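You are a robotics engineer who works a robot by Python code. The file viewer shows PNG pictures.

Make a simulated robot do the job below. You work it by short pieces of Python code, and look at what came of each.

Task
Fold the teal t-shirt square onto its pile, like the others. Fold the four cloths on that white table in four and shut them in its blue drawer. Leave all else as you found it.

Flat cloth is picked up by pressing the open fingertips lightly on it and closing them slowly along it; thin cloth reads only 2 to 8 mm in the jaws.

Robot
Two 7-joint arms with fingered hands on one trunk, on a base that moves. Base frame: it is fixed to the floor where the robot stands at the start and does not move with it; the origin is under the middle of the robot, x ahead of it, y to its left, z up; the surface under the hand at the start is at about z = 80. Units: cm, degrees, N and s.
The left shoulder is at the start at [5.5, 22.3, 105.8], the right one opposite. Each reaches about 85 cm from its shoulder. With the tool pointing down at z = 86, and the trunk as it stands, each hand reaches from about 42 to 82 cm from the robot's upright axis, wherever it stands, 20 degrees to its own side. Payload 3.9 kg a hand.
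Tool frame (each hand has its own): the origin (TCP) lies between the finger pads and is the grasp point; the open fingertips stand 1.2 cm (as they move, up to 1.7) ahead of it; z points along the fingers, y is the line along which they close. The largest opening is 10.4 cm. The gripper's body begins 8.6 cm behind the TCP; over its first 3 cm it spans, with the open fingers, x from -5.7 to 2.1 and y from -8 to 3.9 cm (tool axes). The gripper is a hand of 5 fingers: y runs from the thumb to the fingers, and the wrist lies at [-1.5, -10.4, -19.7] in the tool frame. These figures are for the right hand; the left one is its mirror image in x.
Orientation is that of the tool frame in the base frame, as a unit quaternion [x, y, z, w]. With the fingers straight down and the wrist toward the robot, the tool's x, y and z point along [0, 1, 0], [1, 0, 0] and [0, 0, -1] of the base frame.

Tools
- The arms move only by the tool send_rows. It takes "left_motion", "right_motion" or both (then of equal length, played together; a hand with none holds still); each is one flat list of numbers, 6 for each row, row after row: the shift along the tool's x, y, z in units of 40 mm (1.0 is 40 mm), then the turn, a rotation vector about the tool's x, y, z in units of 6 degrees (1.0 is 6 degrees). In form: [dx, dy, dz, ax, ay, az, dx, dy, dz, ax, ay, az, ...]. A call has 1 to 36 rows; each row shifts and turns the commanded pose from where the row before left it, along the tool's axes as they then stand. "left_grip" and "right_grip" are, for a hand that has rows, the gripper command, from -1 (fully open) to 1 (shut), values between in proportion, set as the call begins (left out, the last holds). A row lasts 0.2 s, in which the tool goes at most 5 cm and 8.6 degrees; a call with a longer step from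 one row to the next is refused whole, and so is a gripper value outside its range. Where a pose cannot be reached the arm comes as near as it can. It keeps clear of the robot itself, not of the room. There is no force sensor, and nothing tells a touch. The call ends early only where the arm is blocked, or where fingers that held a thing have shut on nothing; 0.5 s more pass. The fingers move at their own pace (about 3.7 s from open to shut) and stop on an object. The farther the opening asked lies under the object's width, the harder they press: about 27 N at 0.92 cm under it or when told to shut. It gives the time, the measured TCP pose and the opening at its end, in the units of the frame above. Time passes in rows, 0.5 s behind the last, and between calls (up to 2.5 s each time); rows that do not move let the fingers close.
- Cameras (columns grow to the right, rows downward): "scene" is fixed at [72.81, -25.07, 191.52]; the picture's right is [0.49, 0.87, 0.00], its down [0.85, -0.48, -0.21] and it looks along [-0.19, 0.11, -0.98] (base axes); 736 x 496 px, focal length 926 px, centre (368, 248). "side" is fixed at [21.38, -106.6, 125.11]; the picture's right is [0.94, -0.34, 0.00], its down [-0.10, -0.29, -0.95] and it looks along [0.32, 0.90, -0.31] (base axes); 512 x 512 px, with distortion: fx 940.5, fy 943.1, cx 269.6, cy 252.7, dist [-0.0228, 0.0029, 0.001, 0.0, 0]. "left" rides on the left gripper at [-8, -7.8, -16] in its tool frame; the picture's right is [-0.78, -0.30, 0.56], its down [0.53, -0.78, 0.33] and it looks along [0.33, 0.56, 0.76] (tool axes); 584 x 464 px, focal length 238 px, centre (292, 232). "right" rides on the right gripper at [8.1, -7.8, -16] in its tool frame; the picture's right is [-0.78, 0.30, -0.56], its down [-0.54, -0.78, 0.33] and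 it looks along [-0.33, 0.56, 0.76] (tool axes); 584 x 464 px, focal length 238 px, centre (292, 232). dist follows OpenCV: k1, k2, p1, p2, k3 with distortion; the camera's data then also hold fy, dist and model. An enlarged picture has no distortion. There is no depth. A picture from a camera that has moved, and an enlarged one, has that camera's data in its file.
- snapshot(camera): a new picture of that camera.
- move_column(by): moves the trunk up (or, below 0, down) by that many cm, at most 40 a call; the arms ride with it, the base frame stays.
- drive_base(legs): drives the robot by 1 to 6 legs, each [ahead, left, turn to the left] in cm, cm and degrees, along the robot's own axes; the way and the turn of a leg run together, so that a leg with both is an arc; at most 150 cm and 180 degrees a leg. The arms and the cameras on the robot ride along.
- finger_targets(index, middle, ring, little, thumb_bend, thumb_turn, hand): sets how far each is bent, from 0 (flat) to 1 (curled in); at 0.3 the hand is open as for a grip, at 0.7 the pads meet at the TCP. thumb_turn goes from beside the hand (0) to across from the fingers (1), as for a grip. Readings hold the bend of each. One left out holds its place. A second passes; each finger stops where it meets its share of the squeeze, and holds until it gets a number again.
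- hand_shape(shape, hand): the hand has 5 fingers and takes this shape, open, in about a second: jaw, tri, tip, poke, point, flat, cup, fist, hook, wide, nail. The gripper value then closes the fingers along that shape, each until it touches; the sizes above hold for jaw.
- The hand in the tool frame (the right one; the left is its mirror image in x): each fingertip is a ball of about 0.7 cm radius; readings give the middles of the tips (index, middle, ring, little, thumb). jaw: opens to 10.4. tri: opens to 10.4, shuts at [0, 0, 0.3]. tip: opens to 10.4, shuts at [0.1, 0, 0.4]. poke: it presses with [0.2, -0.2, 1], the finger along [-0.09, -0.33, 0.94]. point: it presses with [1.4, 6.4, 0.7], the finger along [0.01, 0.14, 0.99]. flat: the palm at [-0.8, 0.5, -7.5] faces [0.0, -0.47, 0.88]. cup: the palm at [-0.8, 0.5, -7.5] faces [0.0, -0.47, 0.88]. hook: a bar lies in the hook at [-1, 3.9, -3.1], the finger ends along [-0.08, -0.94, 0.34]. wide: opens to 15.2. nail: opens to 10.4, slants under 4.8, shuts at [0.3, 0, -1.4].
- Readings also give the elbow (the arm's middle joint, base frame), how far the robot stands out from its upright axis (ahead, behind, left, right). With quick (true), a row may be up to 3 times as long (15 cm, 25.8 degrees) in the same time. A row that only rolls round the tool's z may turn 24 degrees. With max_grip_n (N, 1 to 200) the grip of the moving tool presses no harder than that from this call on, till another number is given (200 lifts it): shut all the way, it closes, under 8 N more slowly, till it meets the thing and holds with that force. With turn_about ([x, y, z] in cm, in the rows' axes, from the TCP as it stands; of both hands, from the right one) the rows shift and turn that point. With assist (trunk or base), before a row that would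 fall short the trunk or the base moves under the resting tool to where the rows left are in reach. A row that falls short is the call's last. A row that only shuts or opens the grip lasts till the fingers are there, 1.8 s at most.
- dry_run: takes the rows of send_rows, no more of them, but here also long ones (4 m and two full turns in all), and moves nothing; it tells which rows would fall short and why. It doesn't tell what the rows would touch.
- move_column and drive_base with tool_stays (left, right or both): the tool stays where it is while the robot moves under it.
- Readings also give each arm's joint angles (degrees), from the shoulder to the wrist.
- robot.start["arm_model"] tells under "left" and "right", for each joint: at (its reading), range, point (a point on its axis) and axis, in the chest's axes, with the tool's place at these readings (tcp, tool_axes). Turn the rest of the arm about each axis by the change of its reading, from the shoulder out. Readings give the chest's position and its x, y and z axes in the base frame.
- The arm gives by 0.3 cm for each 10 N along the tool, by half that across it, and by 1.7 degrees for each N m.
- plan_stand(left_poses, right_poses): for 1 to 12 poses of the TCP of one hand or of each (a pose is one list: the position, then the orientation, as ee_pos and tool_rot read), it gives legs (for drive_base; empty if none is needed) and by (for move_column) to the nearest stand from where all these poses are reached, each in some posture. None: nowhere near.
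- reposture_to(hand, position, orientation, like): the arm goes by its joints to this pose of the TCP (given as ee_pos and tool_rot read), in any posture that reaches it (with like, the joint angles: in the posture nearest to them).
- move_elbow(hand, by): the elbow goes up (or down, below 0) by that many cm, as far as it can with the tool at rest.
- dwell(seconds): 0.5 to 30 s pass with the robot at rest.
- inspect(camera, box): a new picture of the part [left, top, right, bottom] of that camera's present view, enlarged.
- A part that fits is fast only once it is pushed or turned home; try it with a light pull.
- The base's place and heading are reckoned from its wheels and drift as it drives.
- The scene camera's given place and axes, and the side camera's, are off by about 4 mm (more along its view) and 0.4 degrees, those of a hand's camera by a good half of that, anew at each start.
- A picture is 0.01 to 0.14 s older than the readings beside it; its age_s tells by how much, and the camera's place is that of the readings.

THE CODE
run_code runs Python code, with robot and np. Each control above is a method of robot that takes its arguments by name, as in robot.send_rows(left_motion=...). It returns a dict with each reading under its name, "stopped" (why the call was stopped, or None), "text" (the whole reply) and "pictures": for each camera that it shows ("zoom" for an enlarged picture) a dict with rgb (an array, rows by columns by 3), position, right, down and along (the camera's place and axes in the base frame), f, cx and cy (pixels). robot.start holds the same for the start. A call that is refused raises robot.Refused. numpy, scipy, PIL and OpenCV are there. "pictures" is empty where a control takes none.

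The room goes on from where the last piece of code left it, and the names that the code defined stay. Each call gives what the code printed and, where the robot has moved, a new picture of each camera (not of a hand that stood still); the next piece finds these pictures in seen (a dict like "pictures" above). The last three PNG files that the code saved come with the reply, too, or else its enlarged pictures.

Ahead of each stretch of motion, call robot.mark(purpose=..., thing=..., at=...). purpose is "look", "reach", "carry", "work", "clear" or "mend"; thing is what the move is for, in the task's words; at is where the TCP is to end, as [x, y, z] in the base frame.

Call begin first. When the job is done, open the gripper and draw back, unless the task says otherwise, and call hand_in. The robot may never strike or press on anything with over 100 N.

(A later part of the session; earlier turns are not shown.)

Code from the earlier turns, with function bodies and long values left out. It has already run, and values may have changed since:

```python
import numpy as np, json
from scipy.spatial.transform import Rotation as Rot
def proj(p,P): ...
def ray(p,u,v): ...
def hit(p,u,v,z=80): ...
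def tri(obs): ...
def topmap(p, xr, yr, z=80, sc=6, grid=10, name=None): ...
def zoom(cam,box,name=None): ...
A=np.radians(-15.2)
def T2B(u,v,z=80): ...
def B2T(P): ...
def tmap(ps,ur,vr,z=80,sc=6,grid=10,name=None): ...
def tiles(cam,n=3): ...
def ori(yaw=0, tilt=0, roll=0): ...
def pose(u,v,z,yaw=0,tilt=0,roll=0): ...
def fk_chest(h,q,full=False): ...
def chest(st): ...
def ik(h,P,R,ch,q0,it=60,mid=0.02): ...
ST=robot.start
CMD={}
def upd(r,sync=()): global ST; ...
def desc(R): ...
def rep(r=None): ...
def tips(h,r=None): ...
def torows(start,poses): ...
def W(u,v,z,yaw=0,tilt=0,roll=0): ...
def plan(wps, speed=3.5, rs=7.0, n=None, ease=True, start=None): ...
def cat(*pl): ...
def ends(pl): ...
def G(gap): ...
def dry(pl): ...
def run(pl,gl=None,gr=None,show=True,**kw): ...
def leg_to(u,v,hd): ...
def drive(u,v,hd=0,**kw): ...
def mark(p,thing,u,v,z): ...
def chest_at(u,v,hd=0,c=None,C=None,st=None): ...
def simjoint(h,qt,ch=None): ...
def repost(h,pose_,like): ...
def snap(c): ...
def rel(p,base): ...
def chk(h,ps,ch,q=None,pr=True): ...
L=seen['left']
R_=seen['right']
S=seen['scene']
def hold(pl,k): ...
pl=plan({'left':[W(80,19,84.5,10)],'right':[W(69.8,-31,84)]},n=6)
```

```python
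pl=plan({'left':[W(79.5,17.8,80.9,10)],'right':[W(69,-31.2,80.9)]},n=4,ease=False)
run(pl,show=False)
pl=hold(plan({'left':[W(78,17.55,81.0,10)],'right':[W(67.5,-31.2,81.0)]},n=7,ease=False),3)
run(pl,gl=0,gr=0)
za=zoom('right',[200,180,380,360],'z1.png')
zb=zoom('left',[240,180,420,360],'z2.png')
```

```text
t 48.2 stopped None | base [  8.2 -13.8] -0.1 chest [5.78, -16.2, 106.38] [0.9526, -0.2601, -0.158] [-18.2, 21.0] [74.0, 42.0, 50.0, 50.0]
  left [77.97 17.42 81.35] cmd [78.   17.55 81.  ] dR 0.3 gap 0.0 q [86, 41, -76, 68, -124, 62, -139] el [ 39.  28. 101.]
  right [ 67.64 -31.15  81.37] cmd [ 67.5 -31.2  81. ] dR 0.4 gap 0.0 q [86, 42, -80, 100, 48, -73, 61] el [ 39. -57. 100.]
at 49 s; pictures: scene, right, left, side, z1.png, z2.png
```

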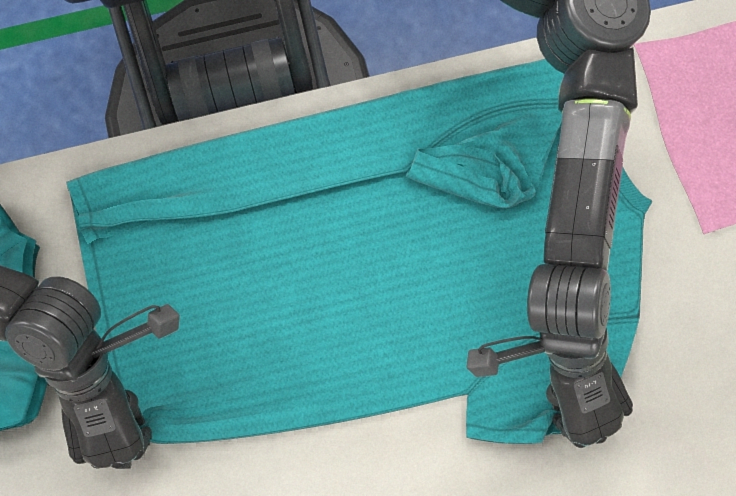

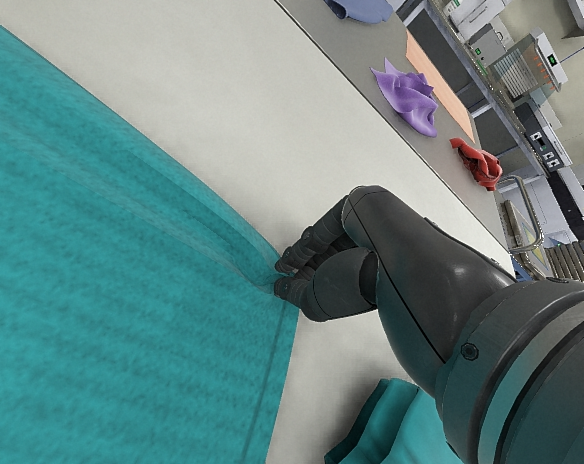

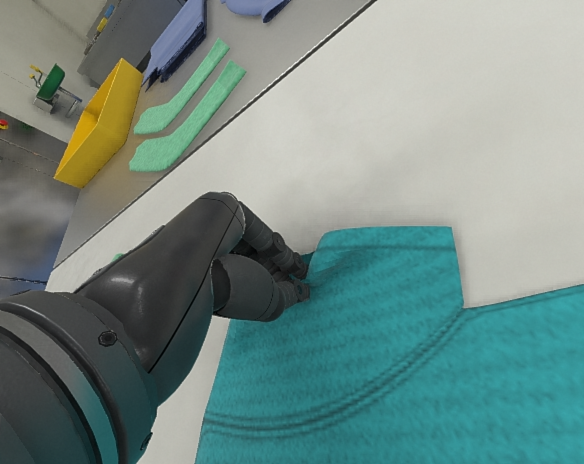

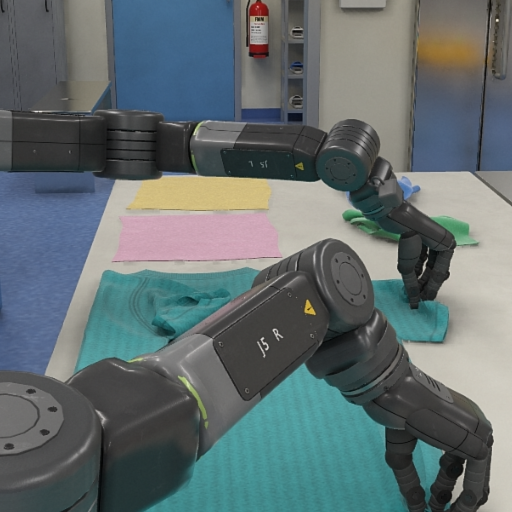

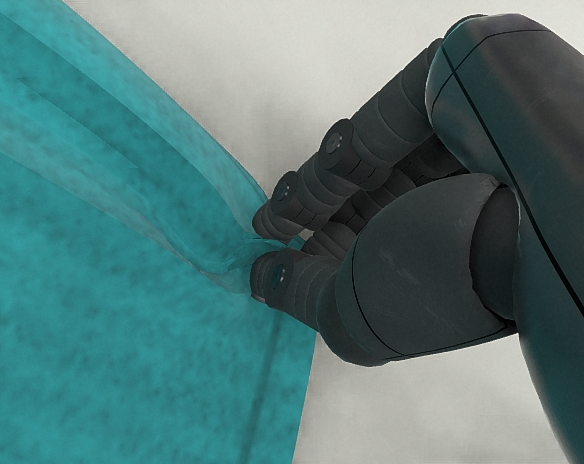

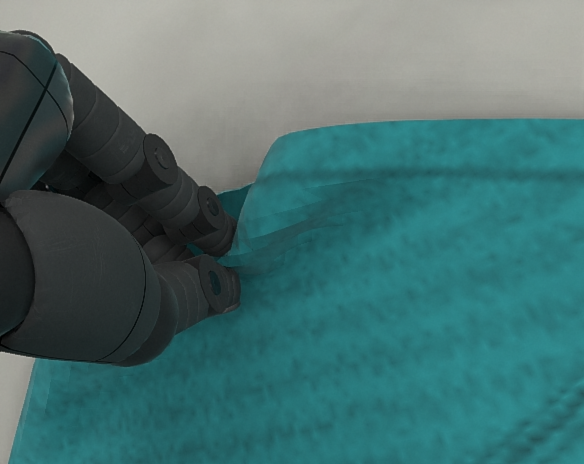

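```python
mark('work','teal t-shirt',46,18,84)
pl=plan({'left':[W(74.5,17.6,87.5,9)],'right':[W(66.6,-31.2,84.3)]},speed=1.8)
run(pl)
```

```text
t 50.3 stopped None | base [  8.2 -13.8] -0.1 chest [5.93, -16.21, 106.37] [0.9523, -0.26, -0.1595] [-18.2, 21.0] [70.0, 42.0, 53.0, 50.0]
  left [74.46 17.58 87.5 ] cmd [74.5 17.6 87.5] dR 0.3 gap 0.0 q [91, 48, -74, 80, -121, 70, -138] el [ 37.  31. 103.]
  right [ 66.68 -31.21  84.28] cmd [ 66.6 -31.2  84.3] dR 0.2 gap 0.0 q [88, 43, -79, 103, 51, -76, 61] el [ 39. -57. 101.]
at 50 s; pictures: scene, right, left, side
```

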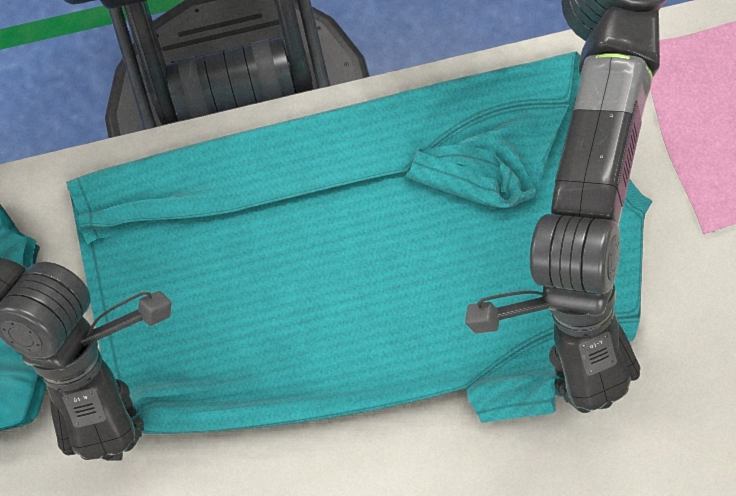

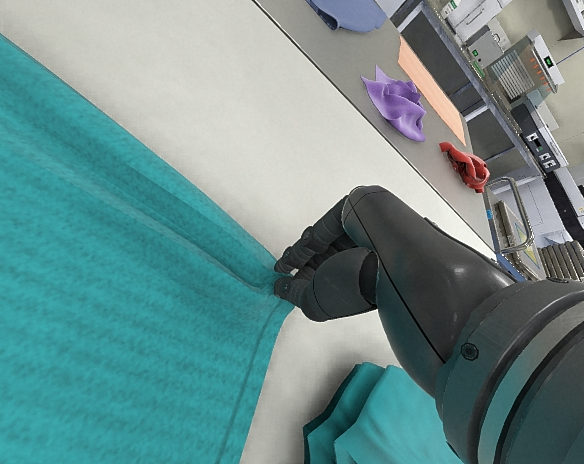

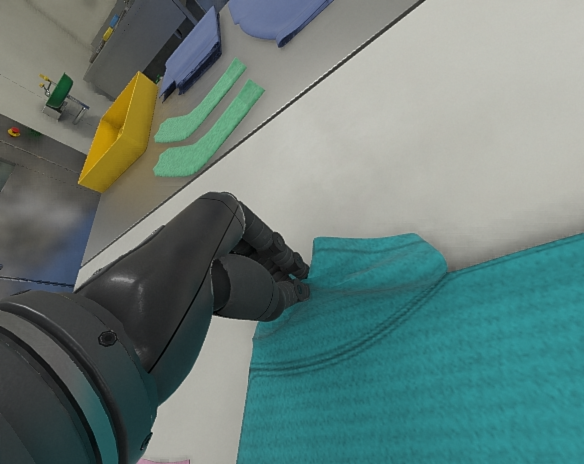

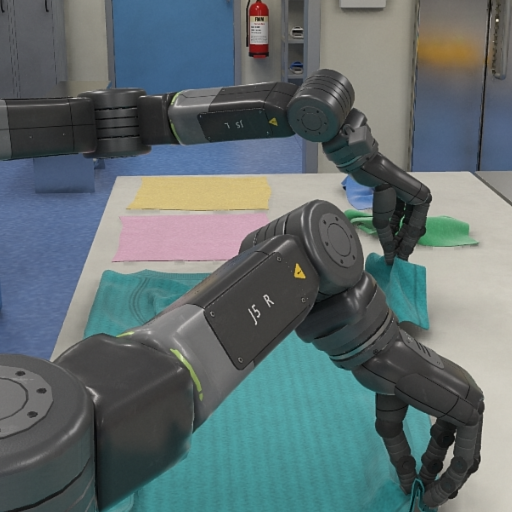

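```python
pl=plan({'left':[W(69,17.8,92.5,7),W(61.5,18,95,4),W(53,18,92,0),W(46,18,85,-3)],'right':[W(64.8,-31.2,85.3,0,5),W(62.5,-31.2,85.6,0,12),W(60.5,-31.2,85,0,20),W(59,-31.2,83.5,0,25)]},speed=2.8)
print(dry(pl))
run(pl)
tmap([snap('scene')],(28,80),(-50,50),z=81,sc=10,grid=5,name='a.png')
```

```text
every row is in reach
left fingertips at the last pose, as now bent (base frame): [[49.1, 4.7, 84.6], [49.7, 6.5, 84.6], [50.0, 8.0, 85.0], [50.5, 9.4, 86.2], [48.2, 5.7, 84.6]]
right fingertips at the last pose, as now bent (base frame): [[49.4, -45.0, 83.2], [48.9, -47.1, 83.2], [48.1, -48.3, 83.4], [47.3, -49.6, 84.5], [48.0, -45.4, 82.7]]
t 56.3 stopped None | base [  8.2 -13.8] -0.1 chest [5.76, -16.14, 106.33] [0.9525, -0.2601, -0.1582] [-18.2, 21.0] [54.0, 42.0, 62.0, 54.0]
  left [45.92 17.98 84.99] cmd [46. 18. 85.] dR 0.2 gap 0.0 q [80, 94, -74, 141, -120, 62, -127] el [ 14.  41. 106.]
  right [ 59.01 -31.15  83.43] cmd [ 59.  -31.2  83.5] dR 0.2 gap 0.0 q [76, 54, -84, 132, 10, -79, 85] el [ 33. -62.  98.]
at 56 s; pictures: scene, right, left, side, a.png
```

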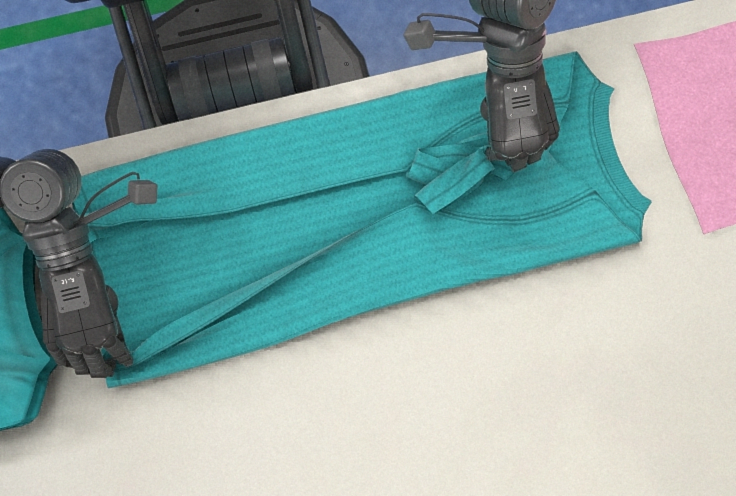

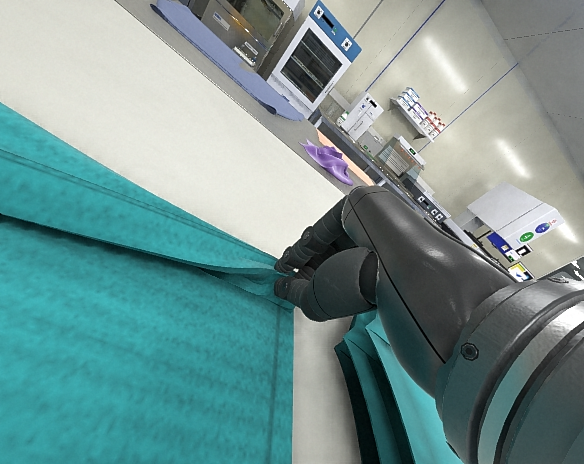

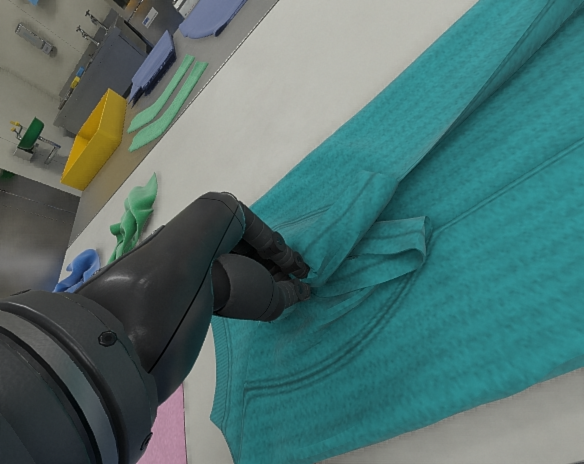

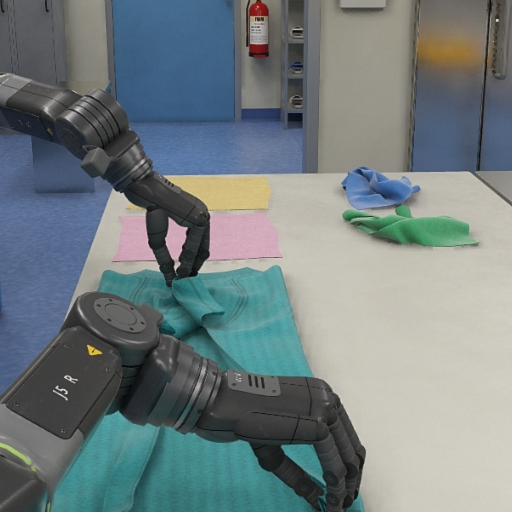

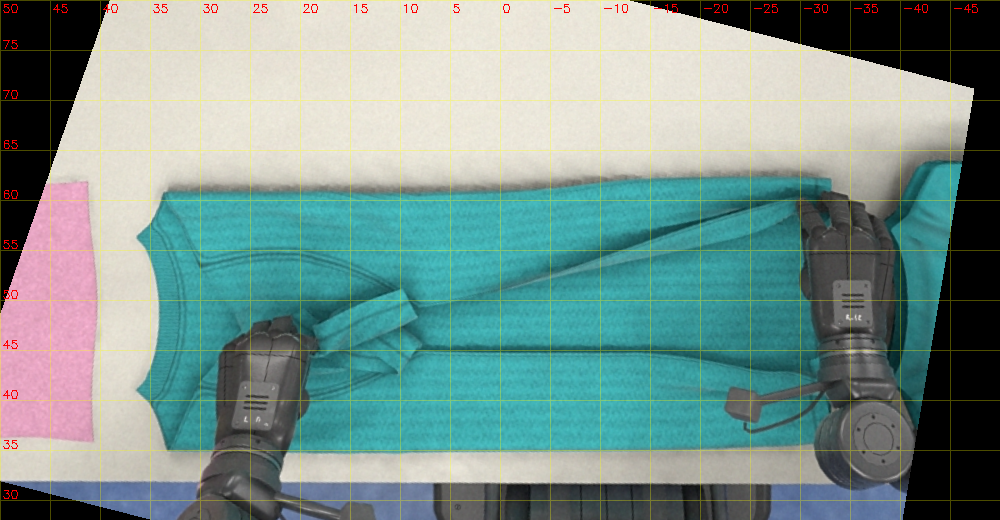

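```python
mark('clear','teal t-shirt',52,-31,92)
pl=plan({'left':[W(45.6,18,84.4,-5),W(45.2,18,85,-8)],'right':[W(58.4,-31.2,82.8,0,15),W(57,-31.2,82.4,0,5)]},n=6,ease=False)
pl=cat(pl,plan({'left':[W(45.2,18,87,-8),W(47,16,91,-5),W(52,12,98,0)],'right':[W(53,-31,82.2,0,0),W(51,-30.5,84,0,0),W(52,-29,96,0)]},speed=2.5,start=ends(pl)))
print(dry(pl))
run(pl,gl=3.8,gr=3.8)
tmap([snap('scene')],(28,80),(-50,50),z=81,sc=10,grid=5,name='a.png')
```

```text
every row is in reach
left fingertips at the last pose, as now bent (base frame): [[53.4, -2.7, 97.6], [53.7, -0.8, 97.5], [54.0, 0.6, 98.0], [54.5, 2.1, 99.2], [52.4, -1.7, 97.6]]
right fingertips at the last pose, as now bent (base frame): [[43.1, -41.0, 95.5], [42.6, -43.0, 95.5], [41.9, -44.3, 95.9], [41.6, -45.8, 97.1], [41.6, -41.3, 95.6]]
t 59.9 stopped None | base [  8.2 -13.8] -0.1 chest [5.76, -16.14, 106.48] [0.9528, -0.2602, -0.1567] [-18.2, 21.0] [50.0, 42.0, 59.0, 52.0]
  left [51.95 11.98 97.94] cmd [52. 12. 98.] dR 0.1 gap 3.88 q [99, 68, -63, 129, -105, 92, -122] el [ 27.  38. 107.]
  right [ 52.16 -28.93  95.93] cmd [ 52. -29.  96.] dR 0.0 gap 3.82 q [100, 47, -69, 130, 67, -100, 77] el [ 37. -59. 107.]
at 60 s; pictures: scene, right, left, side, a.png
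```

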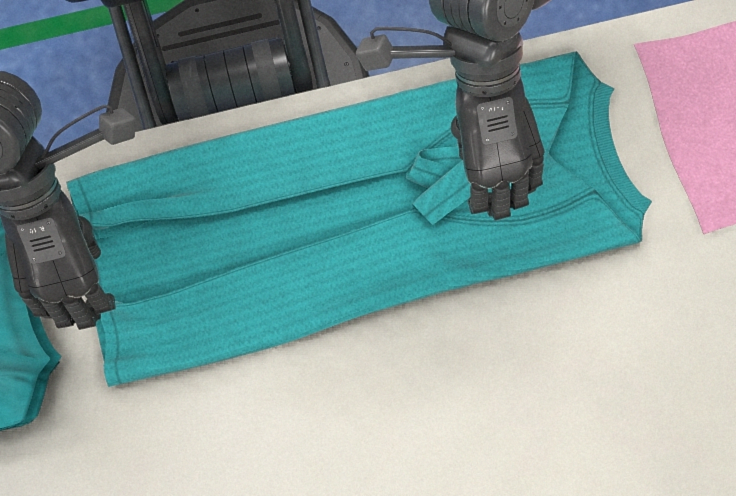

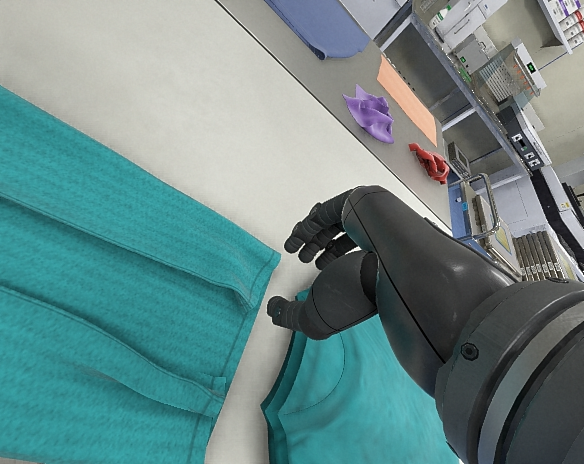

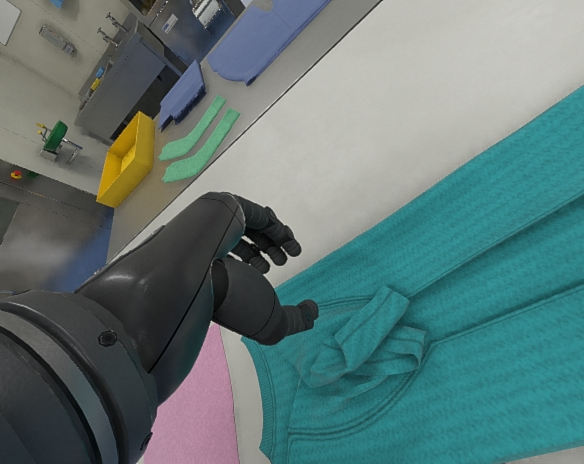

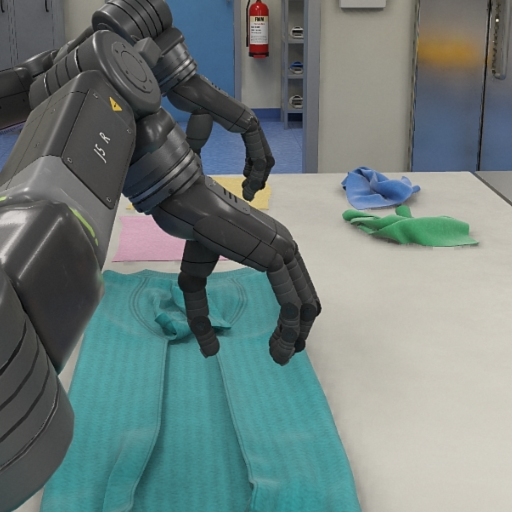

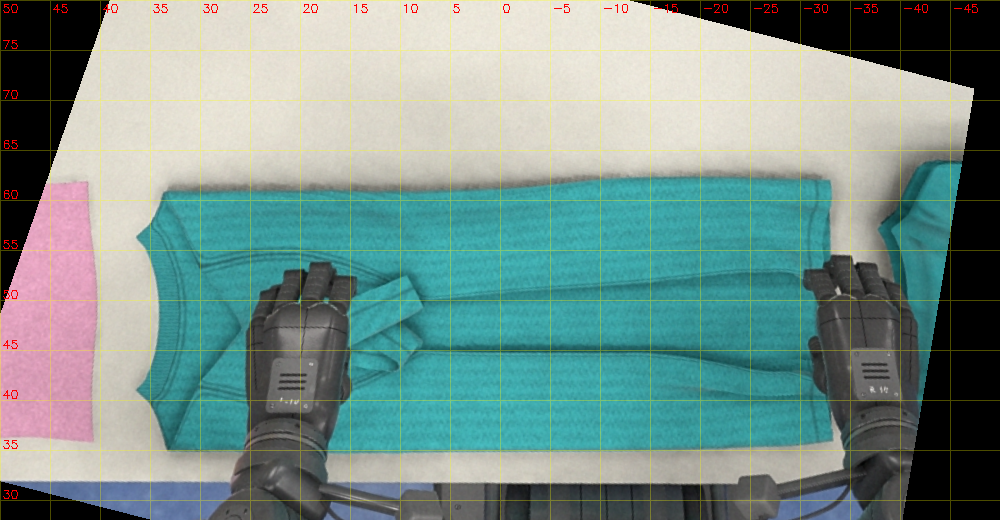

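```python
za=zoom('side',[90,250,290,390],'z1.png')
zb=zoom('left',[260,260,460,420],'z2.png')
```

```text
at 60 s; pictures: z1.png, z2.png
```

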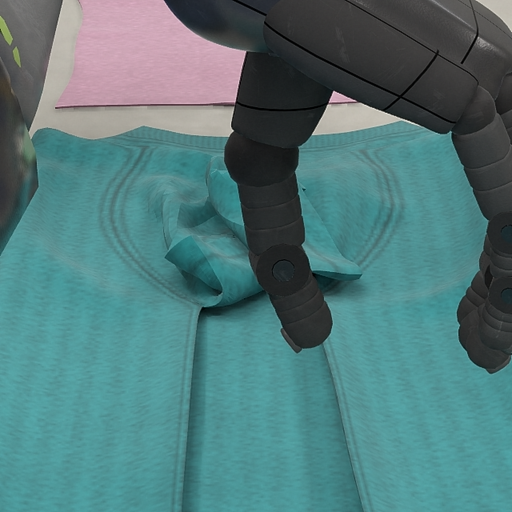

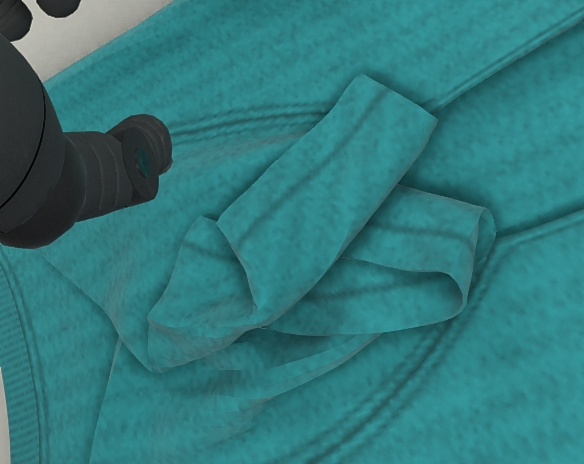

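```python
for a,b in [((218,222),(211,160)),((362,73),(363,276)),((466,312),(165,257)),((152,320),(208,180))]:
    X,e=tri([(zb,*a),(za,*b)]);print(B2T(X).round(1),e)
tmap([zb],(33,63),(0,35),z=82.5,sc=20,grid=5,name='a.png')
```

```text
[46.8 15.9 85.2] [np.float64(1.82), np.float64(1.82)]
[52.3  8.8 81.3] [np.float64(0.04), np.float64(0.04)]
[42.9  9.6 82.2] [np.float64(0.01), np.float64(0.01)]
[45.6 22.7 81.4] [np.float64(1.0), np.float64(1.0)]
at 60 s; pictures: a.png
```

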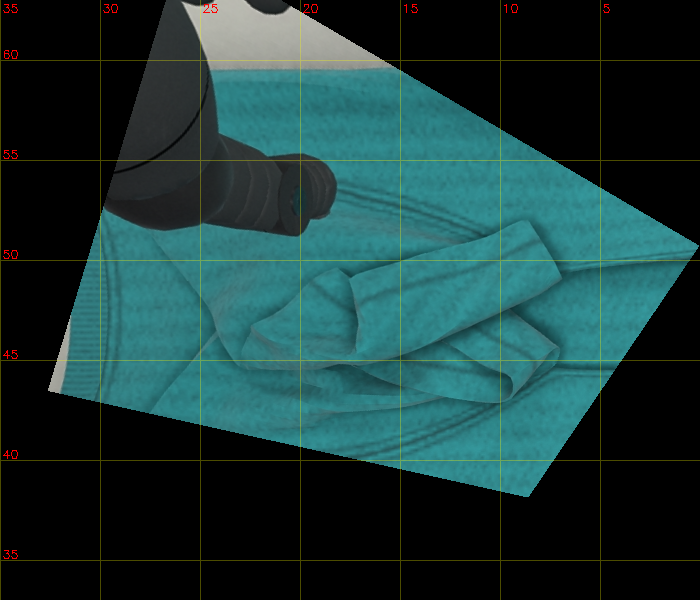

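```python
def both(b,LP,RP,pr=True):
    ch=chest_at(*b);print('base',b)
    return chk('left',LP,ch,pr=pr),chk('right',RP,ch,pr=pr)
for H,u0,v0,v1 in [(50,5,-60,-19),(60,5,-62,-22)]:
    both((u0,v0,H),[W(38,-30,81.4,72),W(38,-20,98,72)],[W(59.5,-30,81.4,98),W(59.5,-20,98,98)])
    both((u0,v1,H),[W(38,20,98,72),W(38,31,84,72),W(38,3,81.4,72)],[W(59,20,98,98),W(59,31,84,98),W(59,3,81.4,98)])
```

```text
base (5, -60, 50)
  left [ 38.  -30.   81.4] [114, -3, -113, 103, -110, 87, -50] 0.0 0.0 el [ 14. -20. 114.]
  left [ 38. -20.  98.] [129, 11, -105, 96, -97, 88, -76] 0.0 0.0 el [  6. -17. 122.]
  right [ 59.5 -30.   81.4] [76, 51, -64, 89, 85, -61, -16] 0.0 0.0 el [ 58. -70.  98.]
  right [ 59.5 -20.   98. ] [99, 31, -66, 63, 90, -76, -17] 0.0 0.0 el [ 56. -58. 107.]
base (5, -19, 50)
  left [38. 20. 98.] [130, 11, -104, 97, -97, 88, -75] 0.0 0.0 el [  6.  24. 122.]
  left [38. 31. 84.] [109, 19, -108, 90, -118, 79, -81] 0.0 0.0 el [  5.  29. 111.]
  left [38.   3.  81.4] [116, -14, -110, 103, -104, 90, -41] 0.0 0.0 el [ 18.  16. 114.]
  right [59. 20. 98.] [99, 33, -67, 67, 91, -75, -15] 0.0 0.0 el [ 56. -18. 107.]
  right [59. 31. 84.] [90, 8, -59, 30, 80, -64, -34] 0.0 0.0 el [ 49.  -6. 102.]
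  right [59.   3.  81.4] [64, 63, -54, 102, 86, -62, -17] 0.0 0.0 el [ 57. -37.  98.]
base (5, -62, 60)
  left [ 38.  -30.   81.4] [111, -10, -109, 95, -113, 85, -60] 0.0 0.0 el [ 11. -23. 112.]
  left [ 38. -20.  98.] [126, 1, -102, 85, -99, 85, -85] 0.0 0.0 el [  4. -21. 121.]
  right [ 59.5 -30.   81.4] [72, 64, -63, 95, 86, -57, -12] 0.0 0.0 el [ 59. -70. 100.]
  right [ 59.5 -20.   98. ] [98, 45, -66, 72, 90, -76, -12] 0.0 0.0 el [ 58. -58. 107.]
base (5, -22, 60)
  left [38. 20. 98.] [126, 1, -102, 85, -99, 85, -85] 0.0 0.0 el [  4.  19. 121.]
  left [38. 31. 84.] [106, 6, -106, 74, -117, 73, -92] 0.0 0.0 el [  4.  23. 110.]
  left [38.   3.  81.4] [112, -18, -108, 96, -109, 89, -52] 0.0 0.0 el [ 14.  14. 112.]
  right [59. 20. 98.] [99, 45, -67, 73, 90, -75, -11] 0.0 0.0 el [ 58. -18. 107.]
  right [59. 31. 84.] [87, 22, -59, 41, 79, -64, -27] 0.0 0.0 el [ 52.  -7. 101.]
  right [59.   3.  81.4] [57, 76, -50, 106, 89, -55, -14] 0.0 0.0 el [ 58. -37. 101.]
at 60 s; pictures: none, as the robot has not moved
```

```python
def to_here(b,ps):
    x,y,h=ST['robot x, y, heading']; Rz=Rot.from_euler('z',h-(b[2]+np.degrees(A)),degrees=True)
    return [(np.array([x,y,0])+Rz.apply(P-T2B(b[0],b[1],0)),Rz*R) for P,R in ps]
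def dry_at(b,wps,short=True):
    t=robot.dry_run(**{h+'_motion':torows(CMD[h],to_here(b,v)) for h,v in wps.items()})['text']
    return '\n'.join(l for l in t.split('\n') if 'fingertips' not in l)
print(dry_at((5,-61,45),{'left':[W(38,-30,90,72),W(38,-30,81.4,72),W(38,-21,98,72)],'right':[W(59.5,-30,90,98),W(59.5,-30,81.4,98),W(59.5,-21,98,98)]}))
print(dry_at((5,-17,45),{'left':[W(38,22,98,72),W(37.5,32,84,72)],'right':[W(59.5,22,98,98),W(58.5,32,84,98)]}))
print(dry_at((5,-26,45),{'left':[W(38,3,90,72),W(37.5,3,81.5,72)],'right':[W(59.5,3,90,98),W(58.5,3,81.5,98)]}))
print(dry_at((5,-17,45),{'left':[W(38,3,90,72),W(37.5,3,81.5,72)],'right':[W(59.5,3,90,98),W(58.5,3,81.5,98)]}))
```

```text
every row is in reach
every row is in reach
every row is in reach
every row is in reach
at 60 s; pictures: scene, side
```

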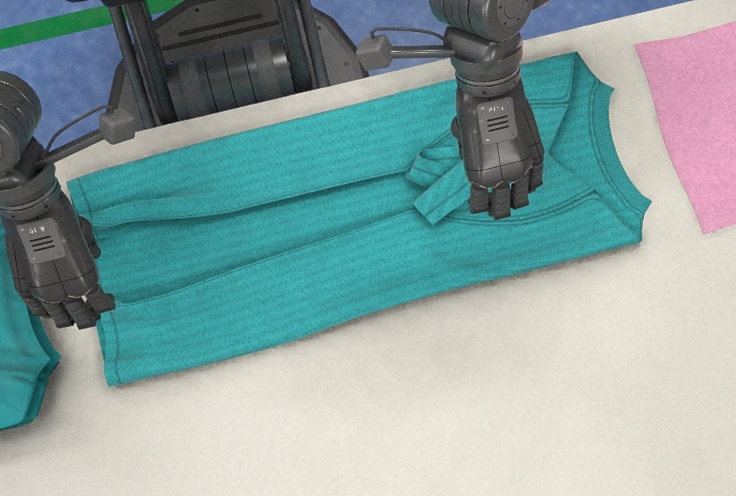

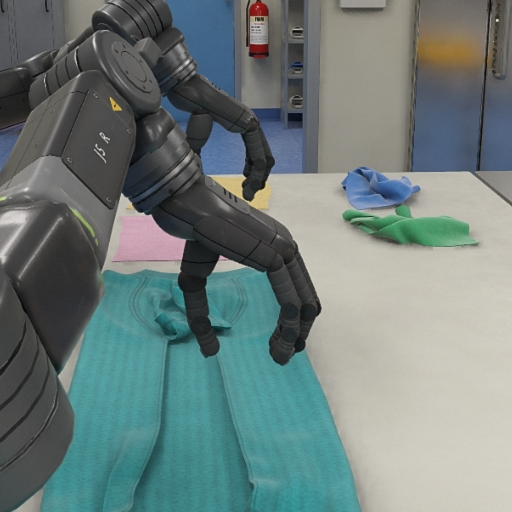

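```python
mark('reach','teal t-shirt',38.5,-30,81.4)
drive(5,-61,45)
pl=plan({'left':[W(38.3,-30,88,72)],'right':[W(59.6,-30,88,98)]},speed=4)
print(dry(pl))
run(pl,gl=4.2,gr=4.2)
tmap([snap('left')],(28,68),(-45,0),z=80.8,sc=14,grid=5,name='a.png')
tmap([snap('right')],(28,68),(-45,0),z=80.8,sc=14,grid=5,name='b.png')
```

```text
t 63.0 stopped None | base [  4.4 -61.3] 44.4 chest [-10.09, -59.6, 106.48] [0.8604, 0.4847, -0.1574] [-18.3, 20.9] [50.0, 42.0, 59.0, 52.0]
  left [ 17.56 -11.93  97.91] cmd [ 17.56 -11.93  97.91] dR 0.0 gap 3.88 q [99, 68, -63, 129, -105, 92, -122] el [-18. -11. 107.]
  right [ 46.48 -40.95  95.85] cmd [ 46.48 -40.95  95.85] dR 0.0 gap 3.82 q [100, 47, -69, 130, 67, -100, 77] el [ 57. -73. 107.]
every row is in reach
left fingertips at the last pose, as now bent (base frame): [[31.0, -37.2, 87.6], [29.6, -36.2, 87.6], [28.2, -35.4, 88.0], [27.1, -34.4, 89.2], [27.6, -41.3, 87.7]]
right fingertips at the last pose, as now bent (base frame): [[49.3, -42.1, 87.7], [51.0, -42.3, 87.7], [52.7, -42.4, 88.1], [54.2, -42.5, 89.3], [49.2, -47.4, 87.8]]
t 65.9 stopped None | base [  4.4 -61.3] 44.4 chest [-9.89, -59.82, 106.45] [0.8601, 0.4848, -0.1584] [-18.3, 20.9] [68.0, 42.0, 31.0, 50.0]
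  left [ 38.31 -30.04  87.96] cmd [ 38.3 -30.   88. ] dR 0.2 gap 4.18 q [114, 8, -101, 108, -109, 99, -55] el [ 14. -17. 114.]
  right [ 59.65 -30.18  88.08] cmd [ 59.6 -30.   88. ] dR 0.4 gap 4.19 q [88, 40, -68, 82, 89, -67, -16] el [ 57. -70. 102.]
at 66 s; pictures: scene, right, left, side, a.png, b.png
```

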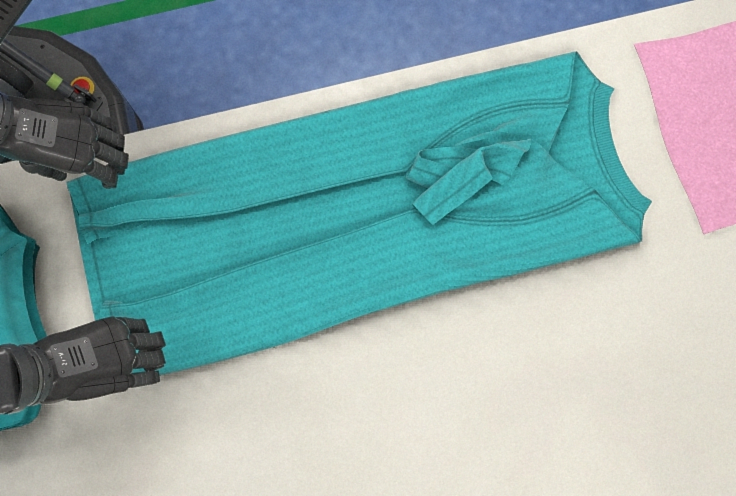

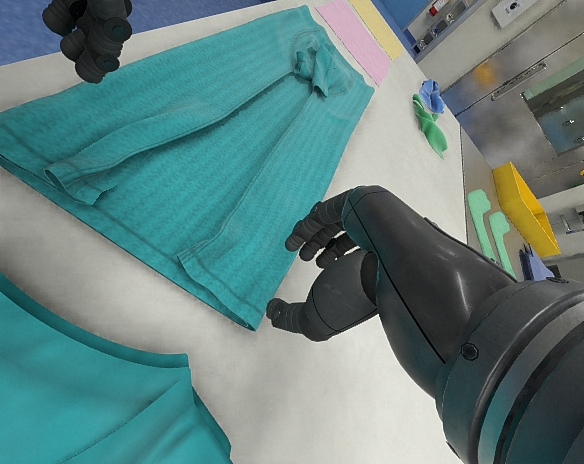

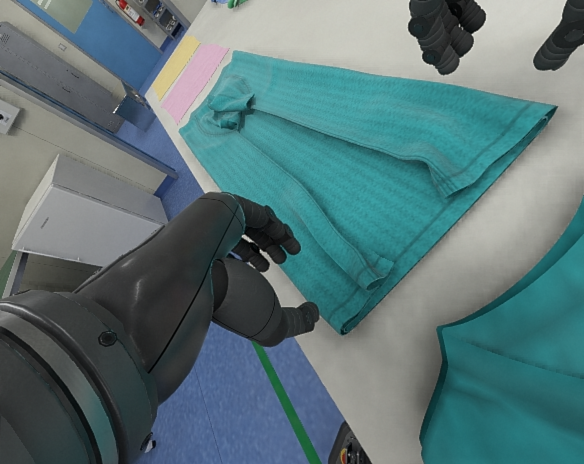

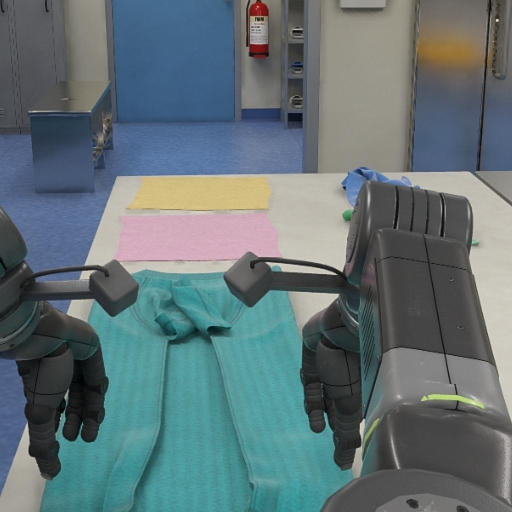

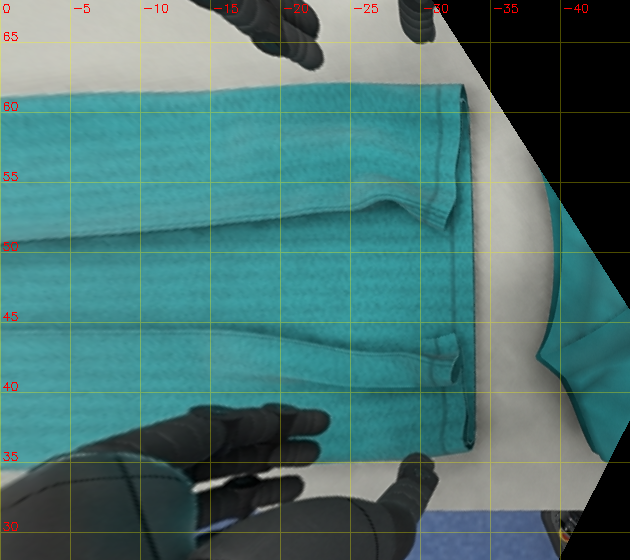

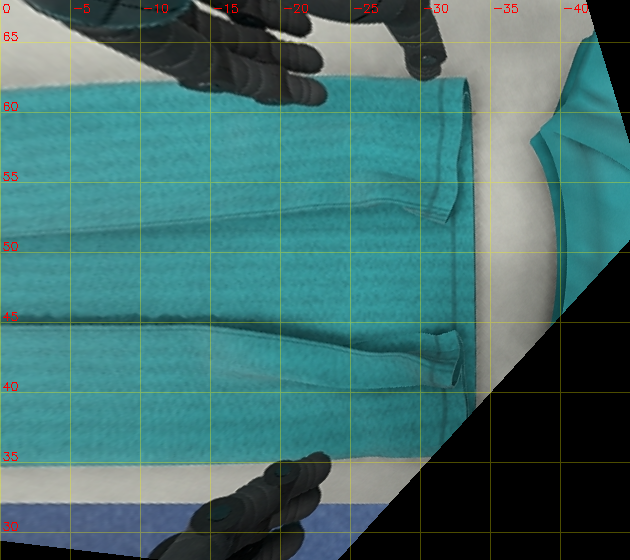

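```python
def along(p,dy=0,dz=0,dx=0):
    P,R=p; return (P+R.apply([dx,dy,0])+np.array([0,0,dz]),R)
gl_=W(38.7,-29,81.15,72);gr_=W(59.7,-29,81.15,98)
pl=plan({'left':[along(gl_,dz=2.2)],'right':[along(gr_,dz=2.2)]},n=3,ease=False)
pl=cat(pl,plan({'left':[gl_],'right':[gr_]},n=3,ease=False,start=ends(pl)))
run(pl)
pl=hold(plan({'left':[W(38.7,-27.2,81.25,72)],'right':[W(59.7,-27.2,81.25,98)]},n=8,ease=False),3)
run(pl,gl=0,gr=0)
mark('work','teal t-shirt',38,30,84)
pl=plan({'left':[W(38.6,-25.5,87,72)],'right':[W(59.8,-25.5,87,98)]},speed=1.8)
run(pl)
```

```text
t 67.5 stopped None | base [  4.4 -61.3] 44.4 chest [-10.07, -59.91, 106.58] [0.8606, 0.4851, -0.1553] [-18.3, 20.9] [69.0, 42.0, 31.0, 49.0]
  left [ 38.74 -28.99  81.46] cmd [ 38.7  -29.    81.15] dR 0.4 gap 4.22 q [107, 8, -107, 106, -116, 95, -53] el [ 14. -17. 110.]
  right [ 59.68 -29.1   81.56] cmd [ 59.7  -29.    81.15] dR 0.4 gap 4.21 q [82, 38, -70, 78, 86, -60, -19] el [ 56. -69.  99.]
t 70.4 stopped None | base [  4.4 -61.3] 44.4 chest [-10.06, -59.88, 106.56] [0.8605, 0.485, -0.1556] [-18.3, 20.9] [69.0, 42.0, 32.0, 47.0]
  left [ 38.72 -27.27  81.56] cmd [ 38.7  -27.2   81.25] dR 0.3 gap 0.0 q [108, 10, -108, 105, -117, 93, -55] el [ 13. -16. 110.]
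  right [ 59.66 -27.33  81.64] cmd [ 59.7  -27.2   81.25] dR 0.3 gap 0.0 q [83, 35, -70, 74, 86, -60, -20] el [ 56. -67.  99.]
t 71.9 stopped None | base [  4.4 -61.3] 44.4 chest [-9.91, -59.8, 106.55] [0.8603, 0.4849, -0.1573] [-18.3, 20.9] [71.0, 42.0, 34.0, 46.0]
  left [ 38.59 -25.58  87.  ] cmd [ 38.6 -25.5  87. ] dR 0.2 gap 0.0 q [113, 13, -103, 106, -112, 95, -60] el [ 11. -16. 113.]
  right [ 59.79 -25.63  87.11] cmd [ 59.8 -25.5  87. ] dR 0.1 gap 0.0 q [88, 32, -68, 71, 87, -66, -19] el [ 56. -65. 101.]
at 72 s; pictures: scene, right, left, side
```

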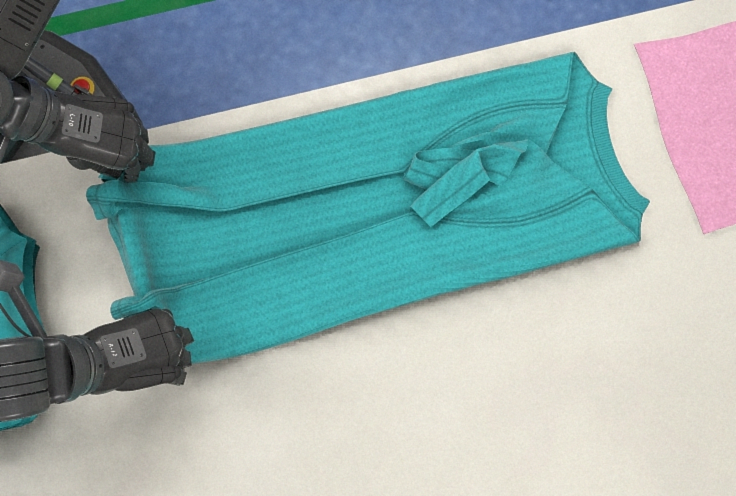

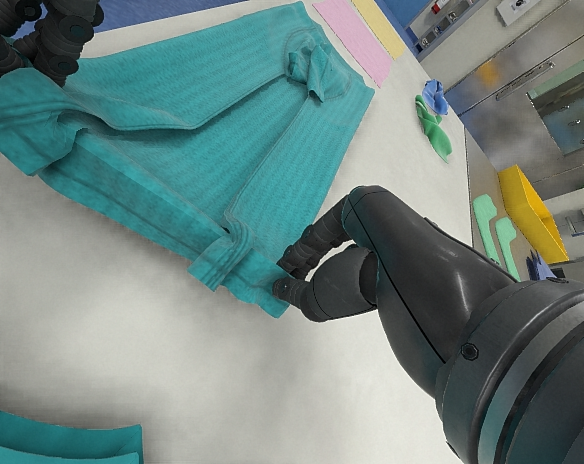

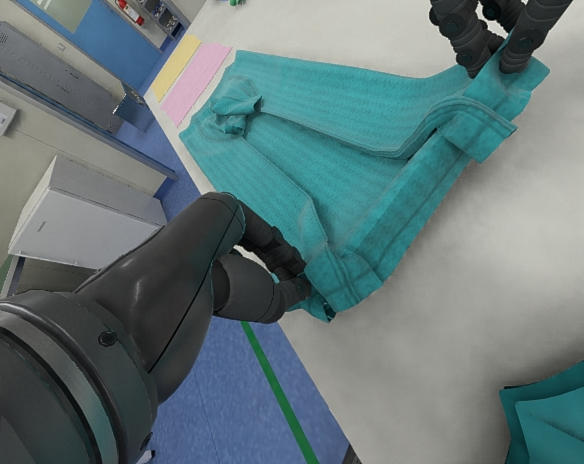

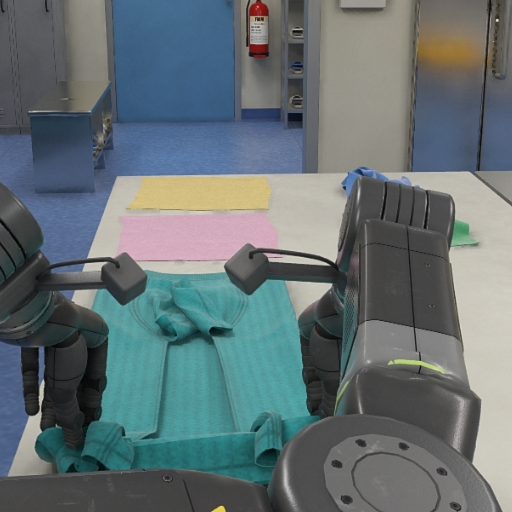

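```python
pl=plan({'left':[W(38.5,-21,96,72)],'right':[W(59.8,-21,96,98)]},speed=3)
run(pl,show=False)
b=B2T([*ST['robot x, y, heading'][:2],0]);hd=ST['robot x, y, heading'][2]-np.degrees(A)
drive(b[0]-0.6,b[1]+40.5,hd)
```

```text
t 77.1 stopped None | base [  3.9 -20.7] 44.0 chest [0.34, -20.33, 106.38] [0.8637, 0.4781, -0.1596] [-18.2, 21.0] [74.0, 42.0, 37.0, 40.0]
  left [38.28 19.29 95.99] cmd [38.28 19.29 95.99] dR 0.0 gap 0.0 q [121, 19, -98, 101, -105, 97, -73] el [  8.  26. 117.]
  right [59.58 19.12 96.1 ] cmd [59.58 19.12 96.1 ] dR 0.0 gap 0.0 q [99, 22, -68, 56, 90, -74, -21] el [ 53. -19. 107.]
at 77 s; pictures: scene, right, left, side
```

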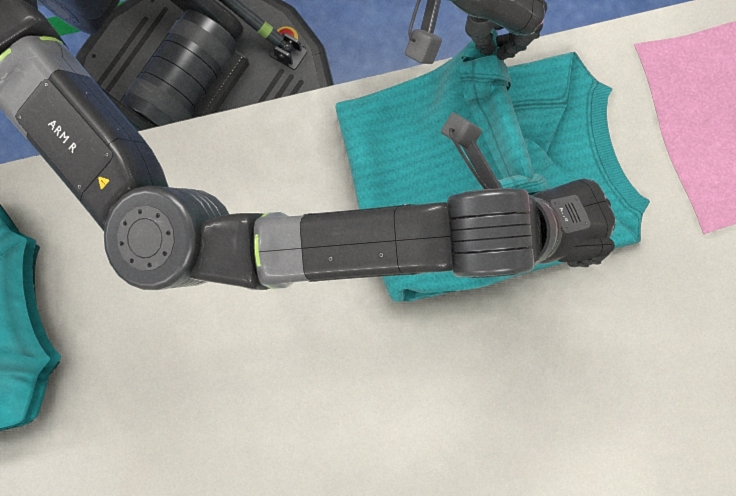

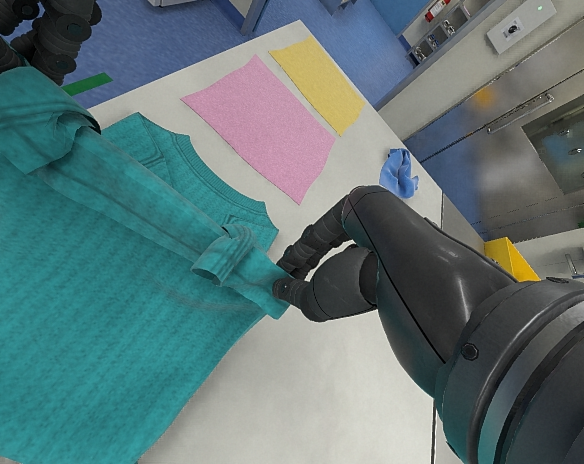

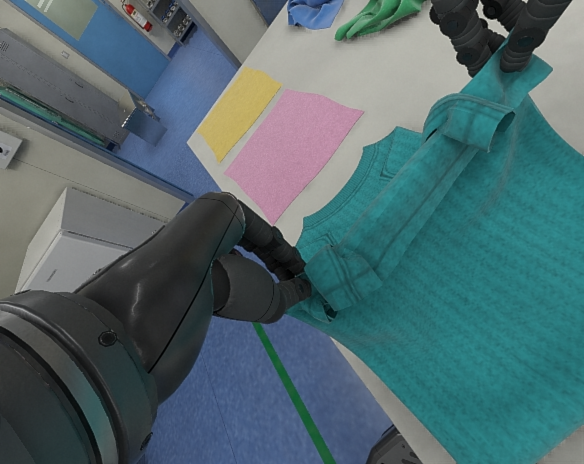

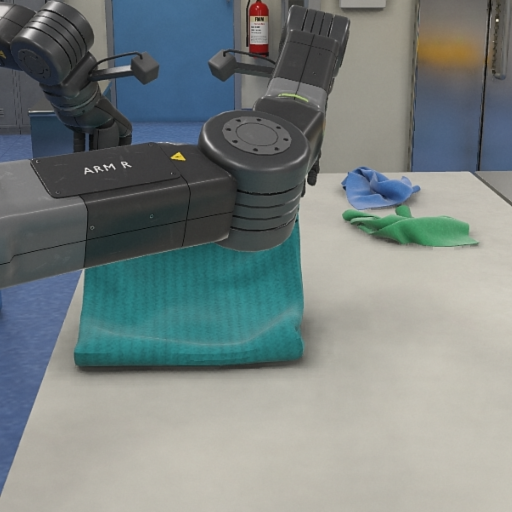

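```python
S=snap('scene')
tmap([S],(28,72),(-15,50),z=81.2,sc=14,grid=5,name='a.png')
tmap([snap('right')],(28,72),(-15,50),z=80.5,sc=14,grid=5,name='b.png')
tmap([snap('left')],(28,72),(-15,50),z=80.5,sc=14,grid=5,name='c.png')
```

```text
at 77 s; pictures: a.png, b.png, c.png
```

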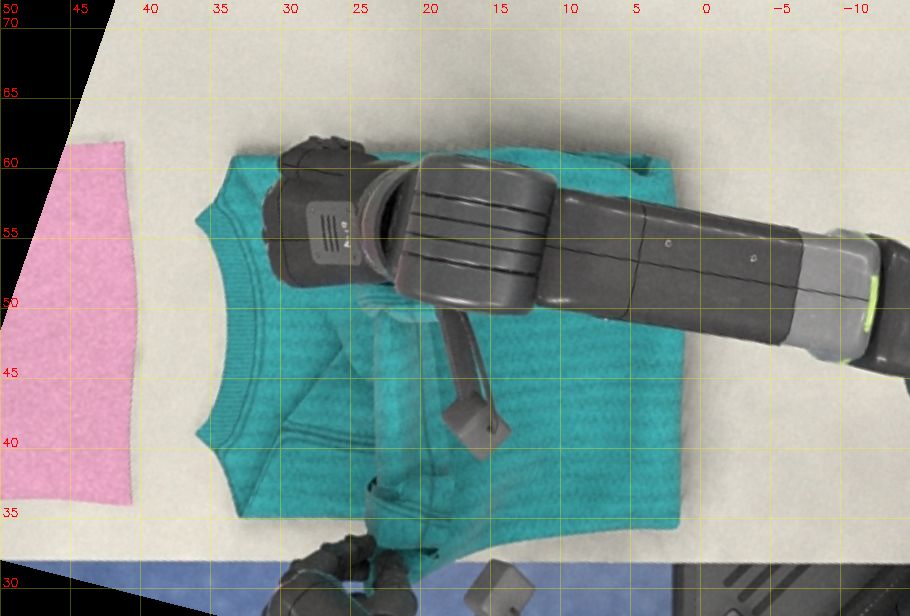

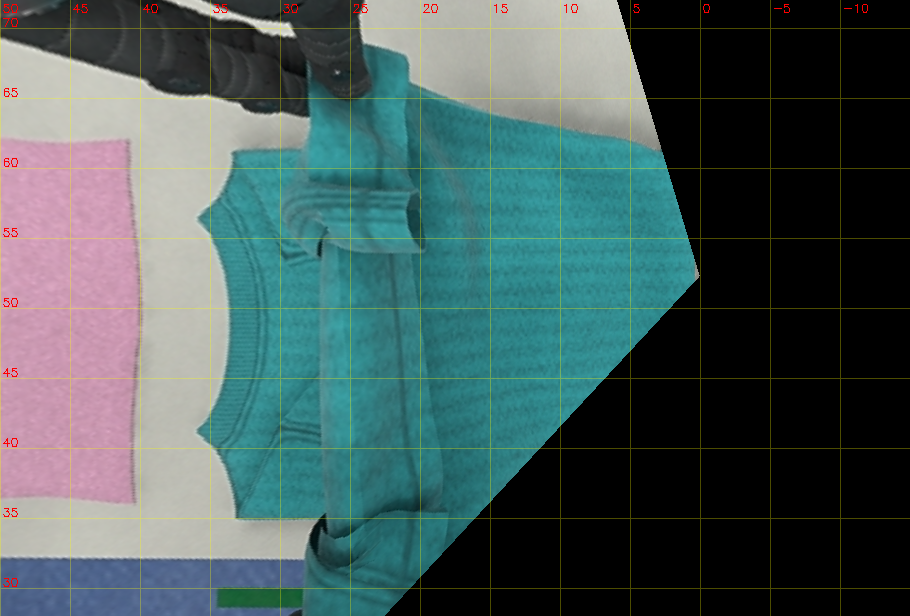

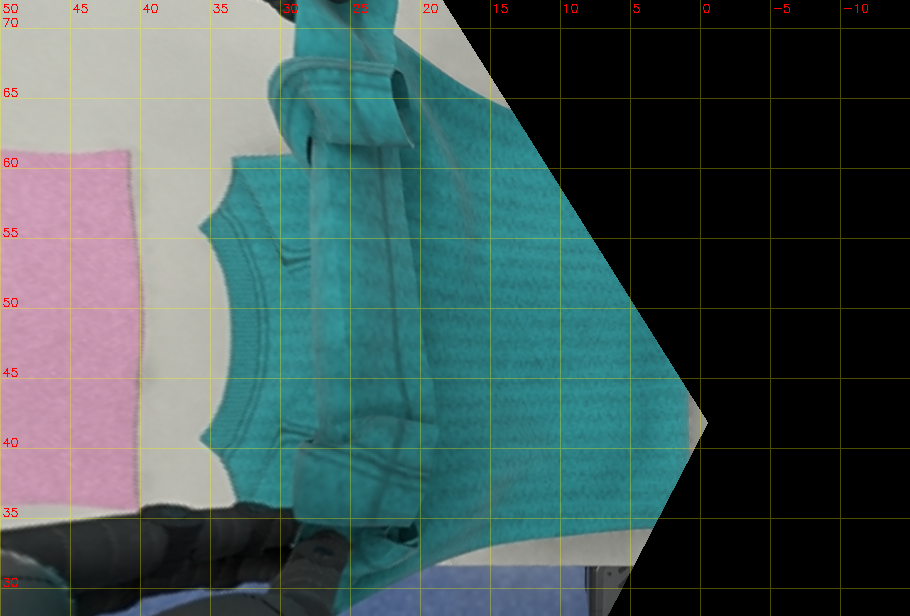

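```python
p1=plan({'left':[W(38,25,91,72,4),W(37.8,28.8,84.2,72,8)],'right':[W(59.2,25,91,92,6),W(58.8,28.8,84.2,86,12)]},speed=2.6)
p2=plan({'left':[W(37.8,30.5,83.4,72,10),W(37.8,34.5,83.3,72,14),W(38,35,86,72,14)],'right':[W(58.7,30.5,83.4,82,14),W(58.5,34.5,83.3,72,22),W(58.3,35,86,70,24)]},n=11,ease=False,start=ends(p1))
print(dry(cat(p1,p2)))
```

```text
every row is in reach
left fingertips at the last pose, as now bent (base frame): [[46.7, 24.1, 85.7], [45.4, 24.8, 85.8], [43.5, 25.4, 85.9], [42.2, 26.1, 87.2], [45.5, 23.1, 85.5]]
right fingertips at the last pose, as now bent (base frame): [[65.3, 19.2, 85.8], [66.5, 18.4, 85.8], [67.8, 16.9, 85.9], [68.8, 15.7, 87.2], [64.8, 17.7, 85.1]]
at 77 s; pictures: scene, side
```

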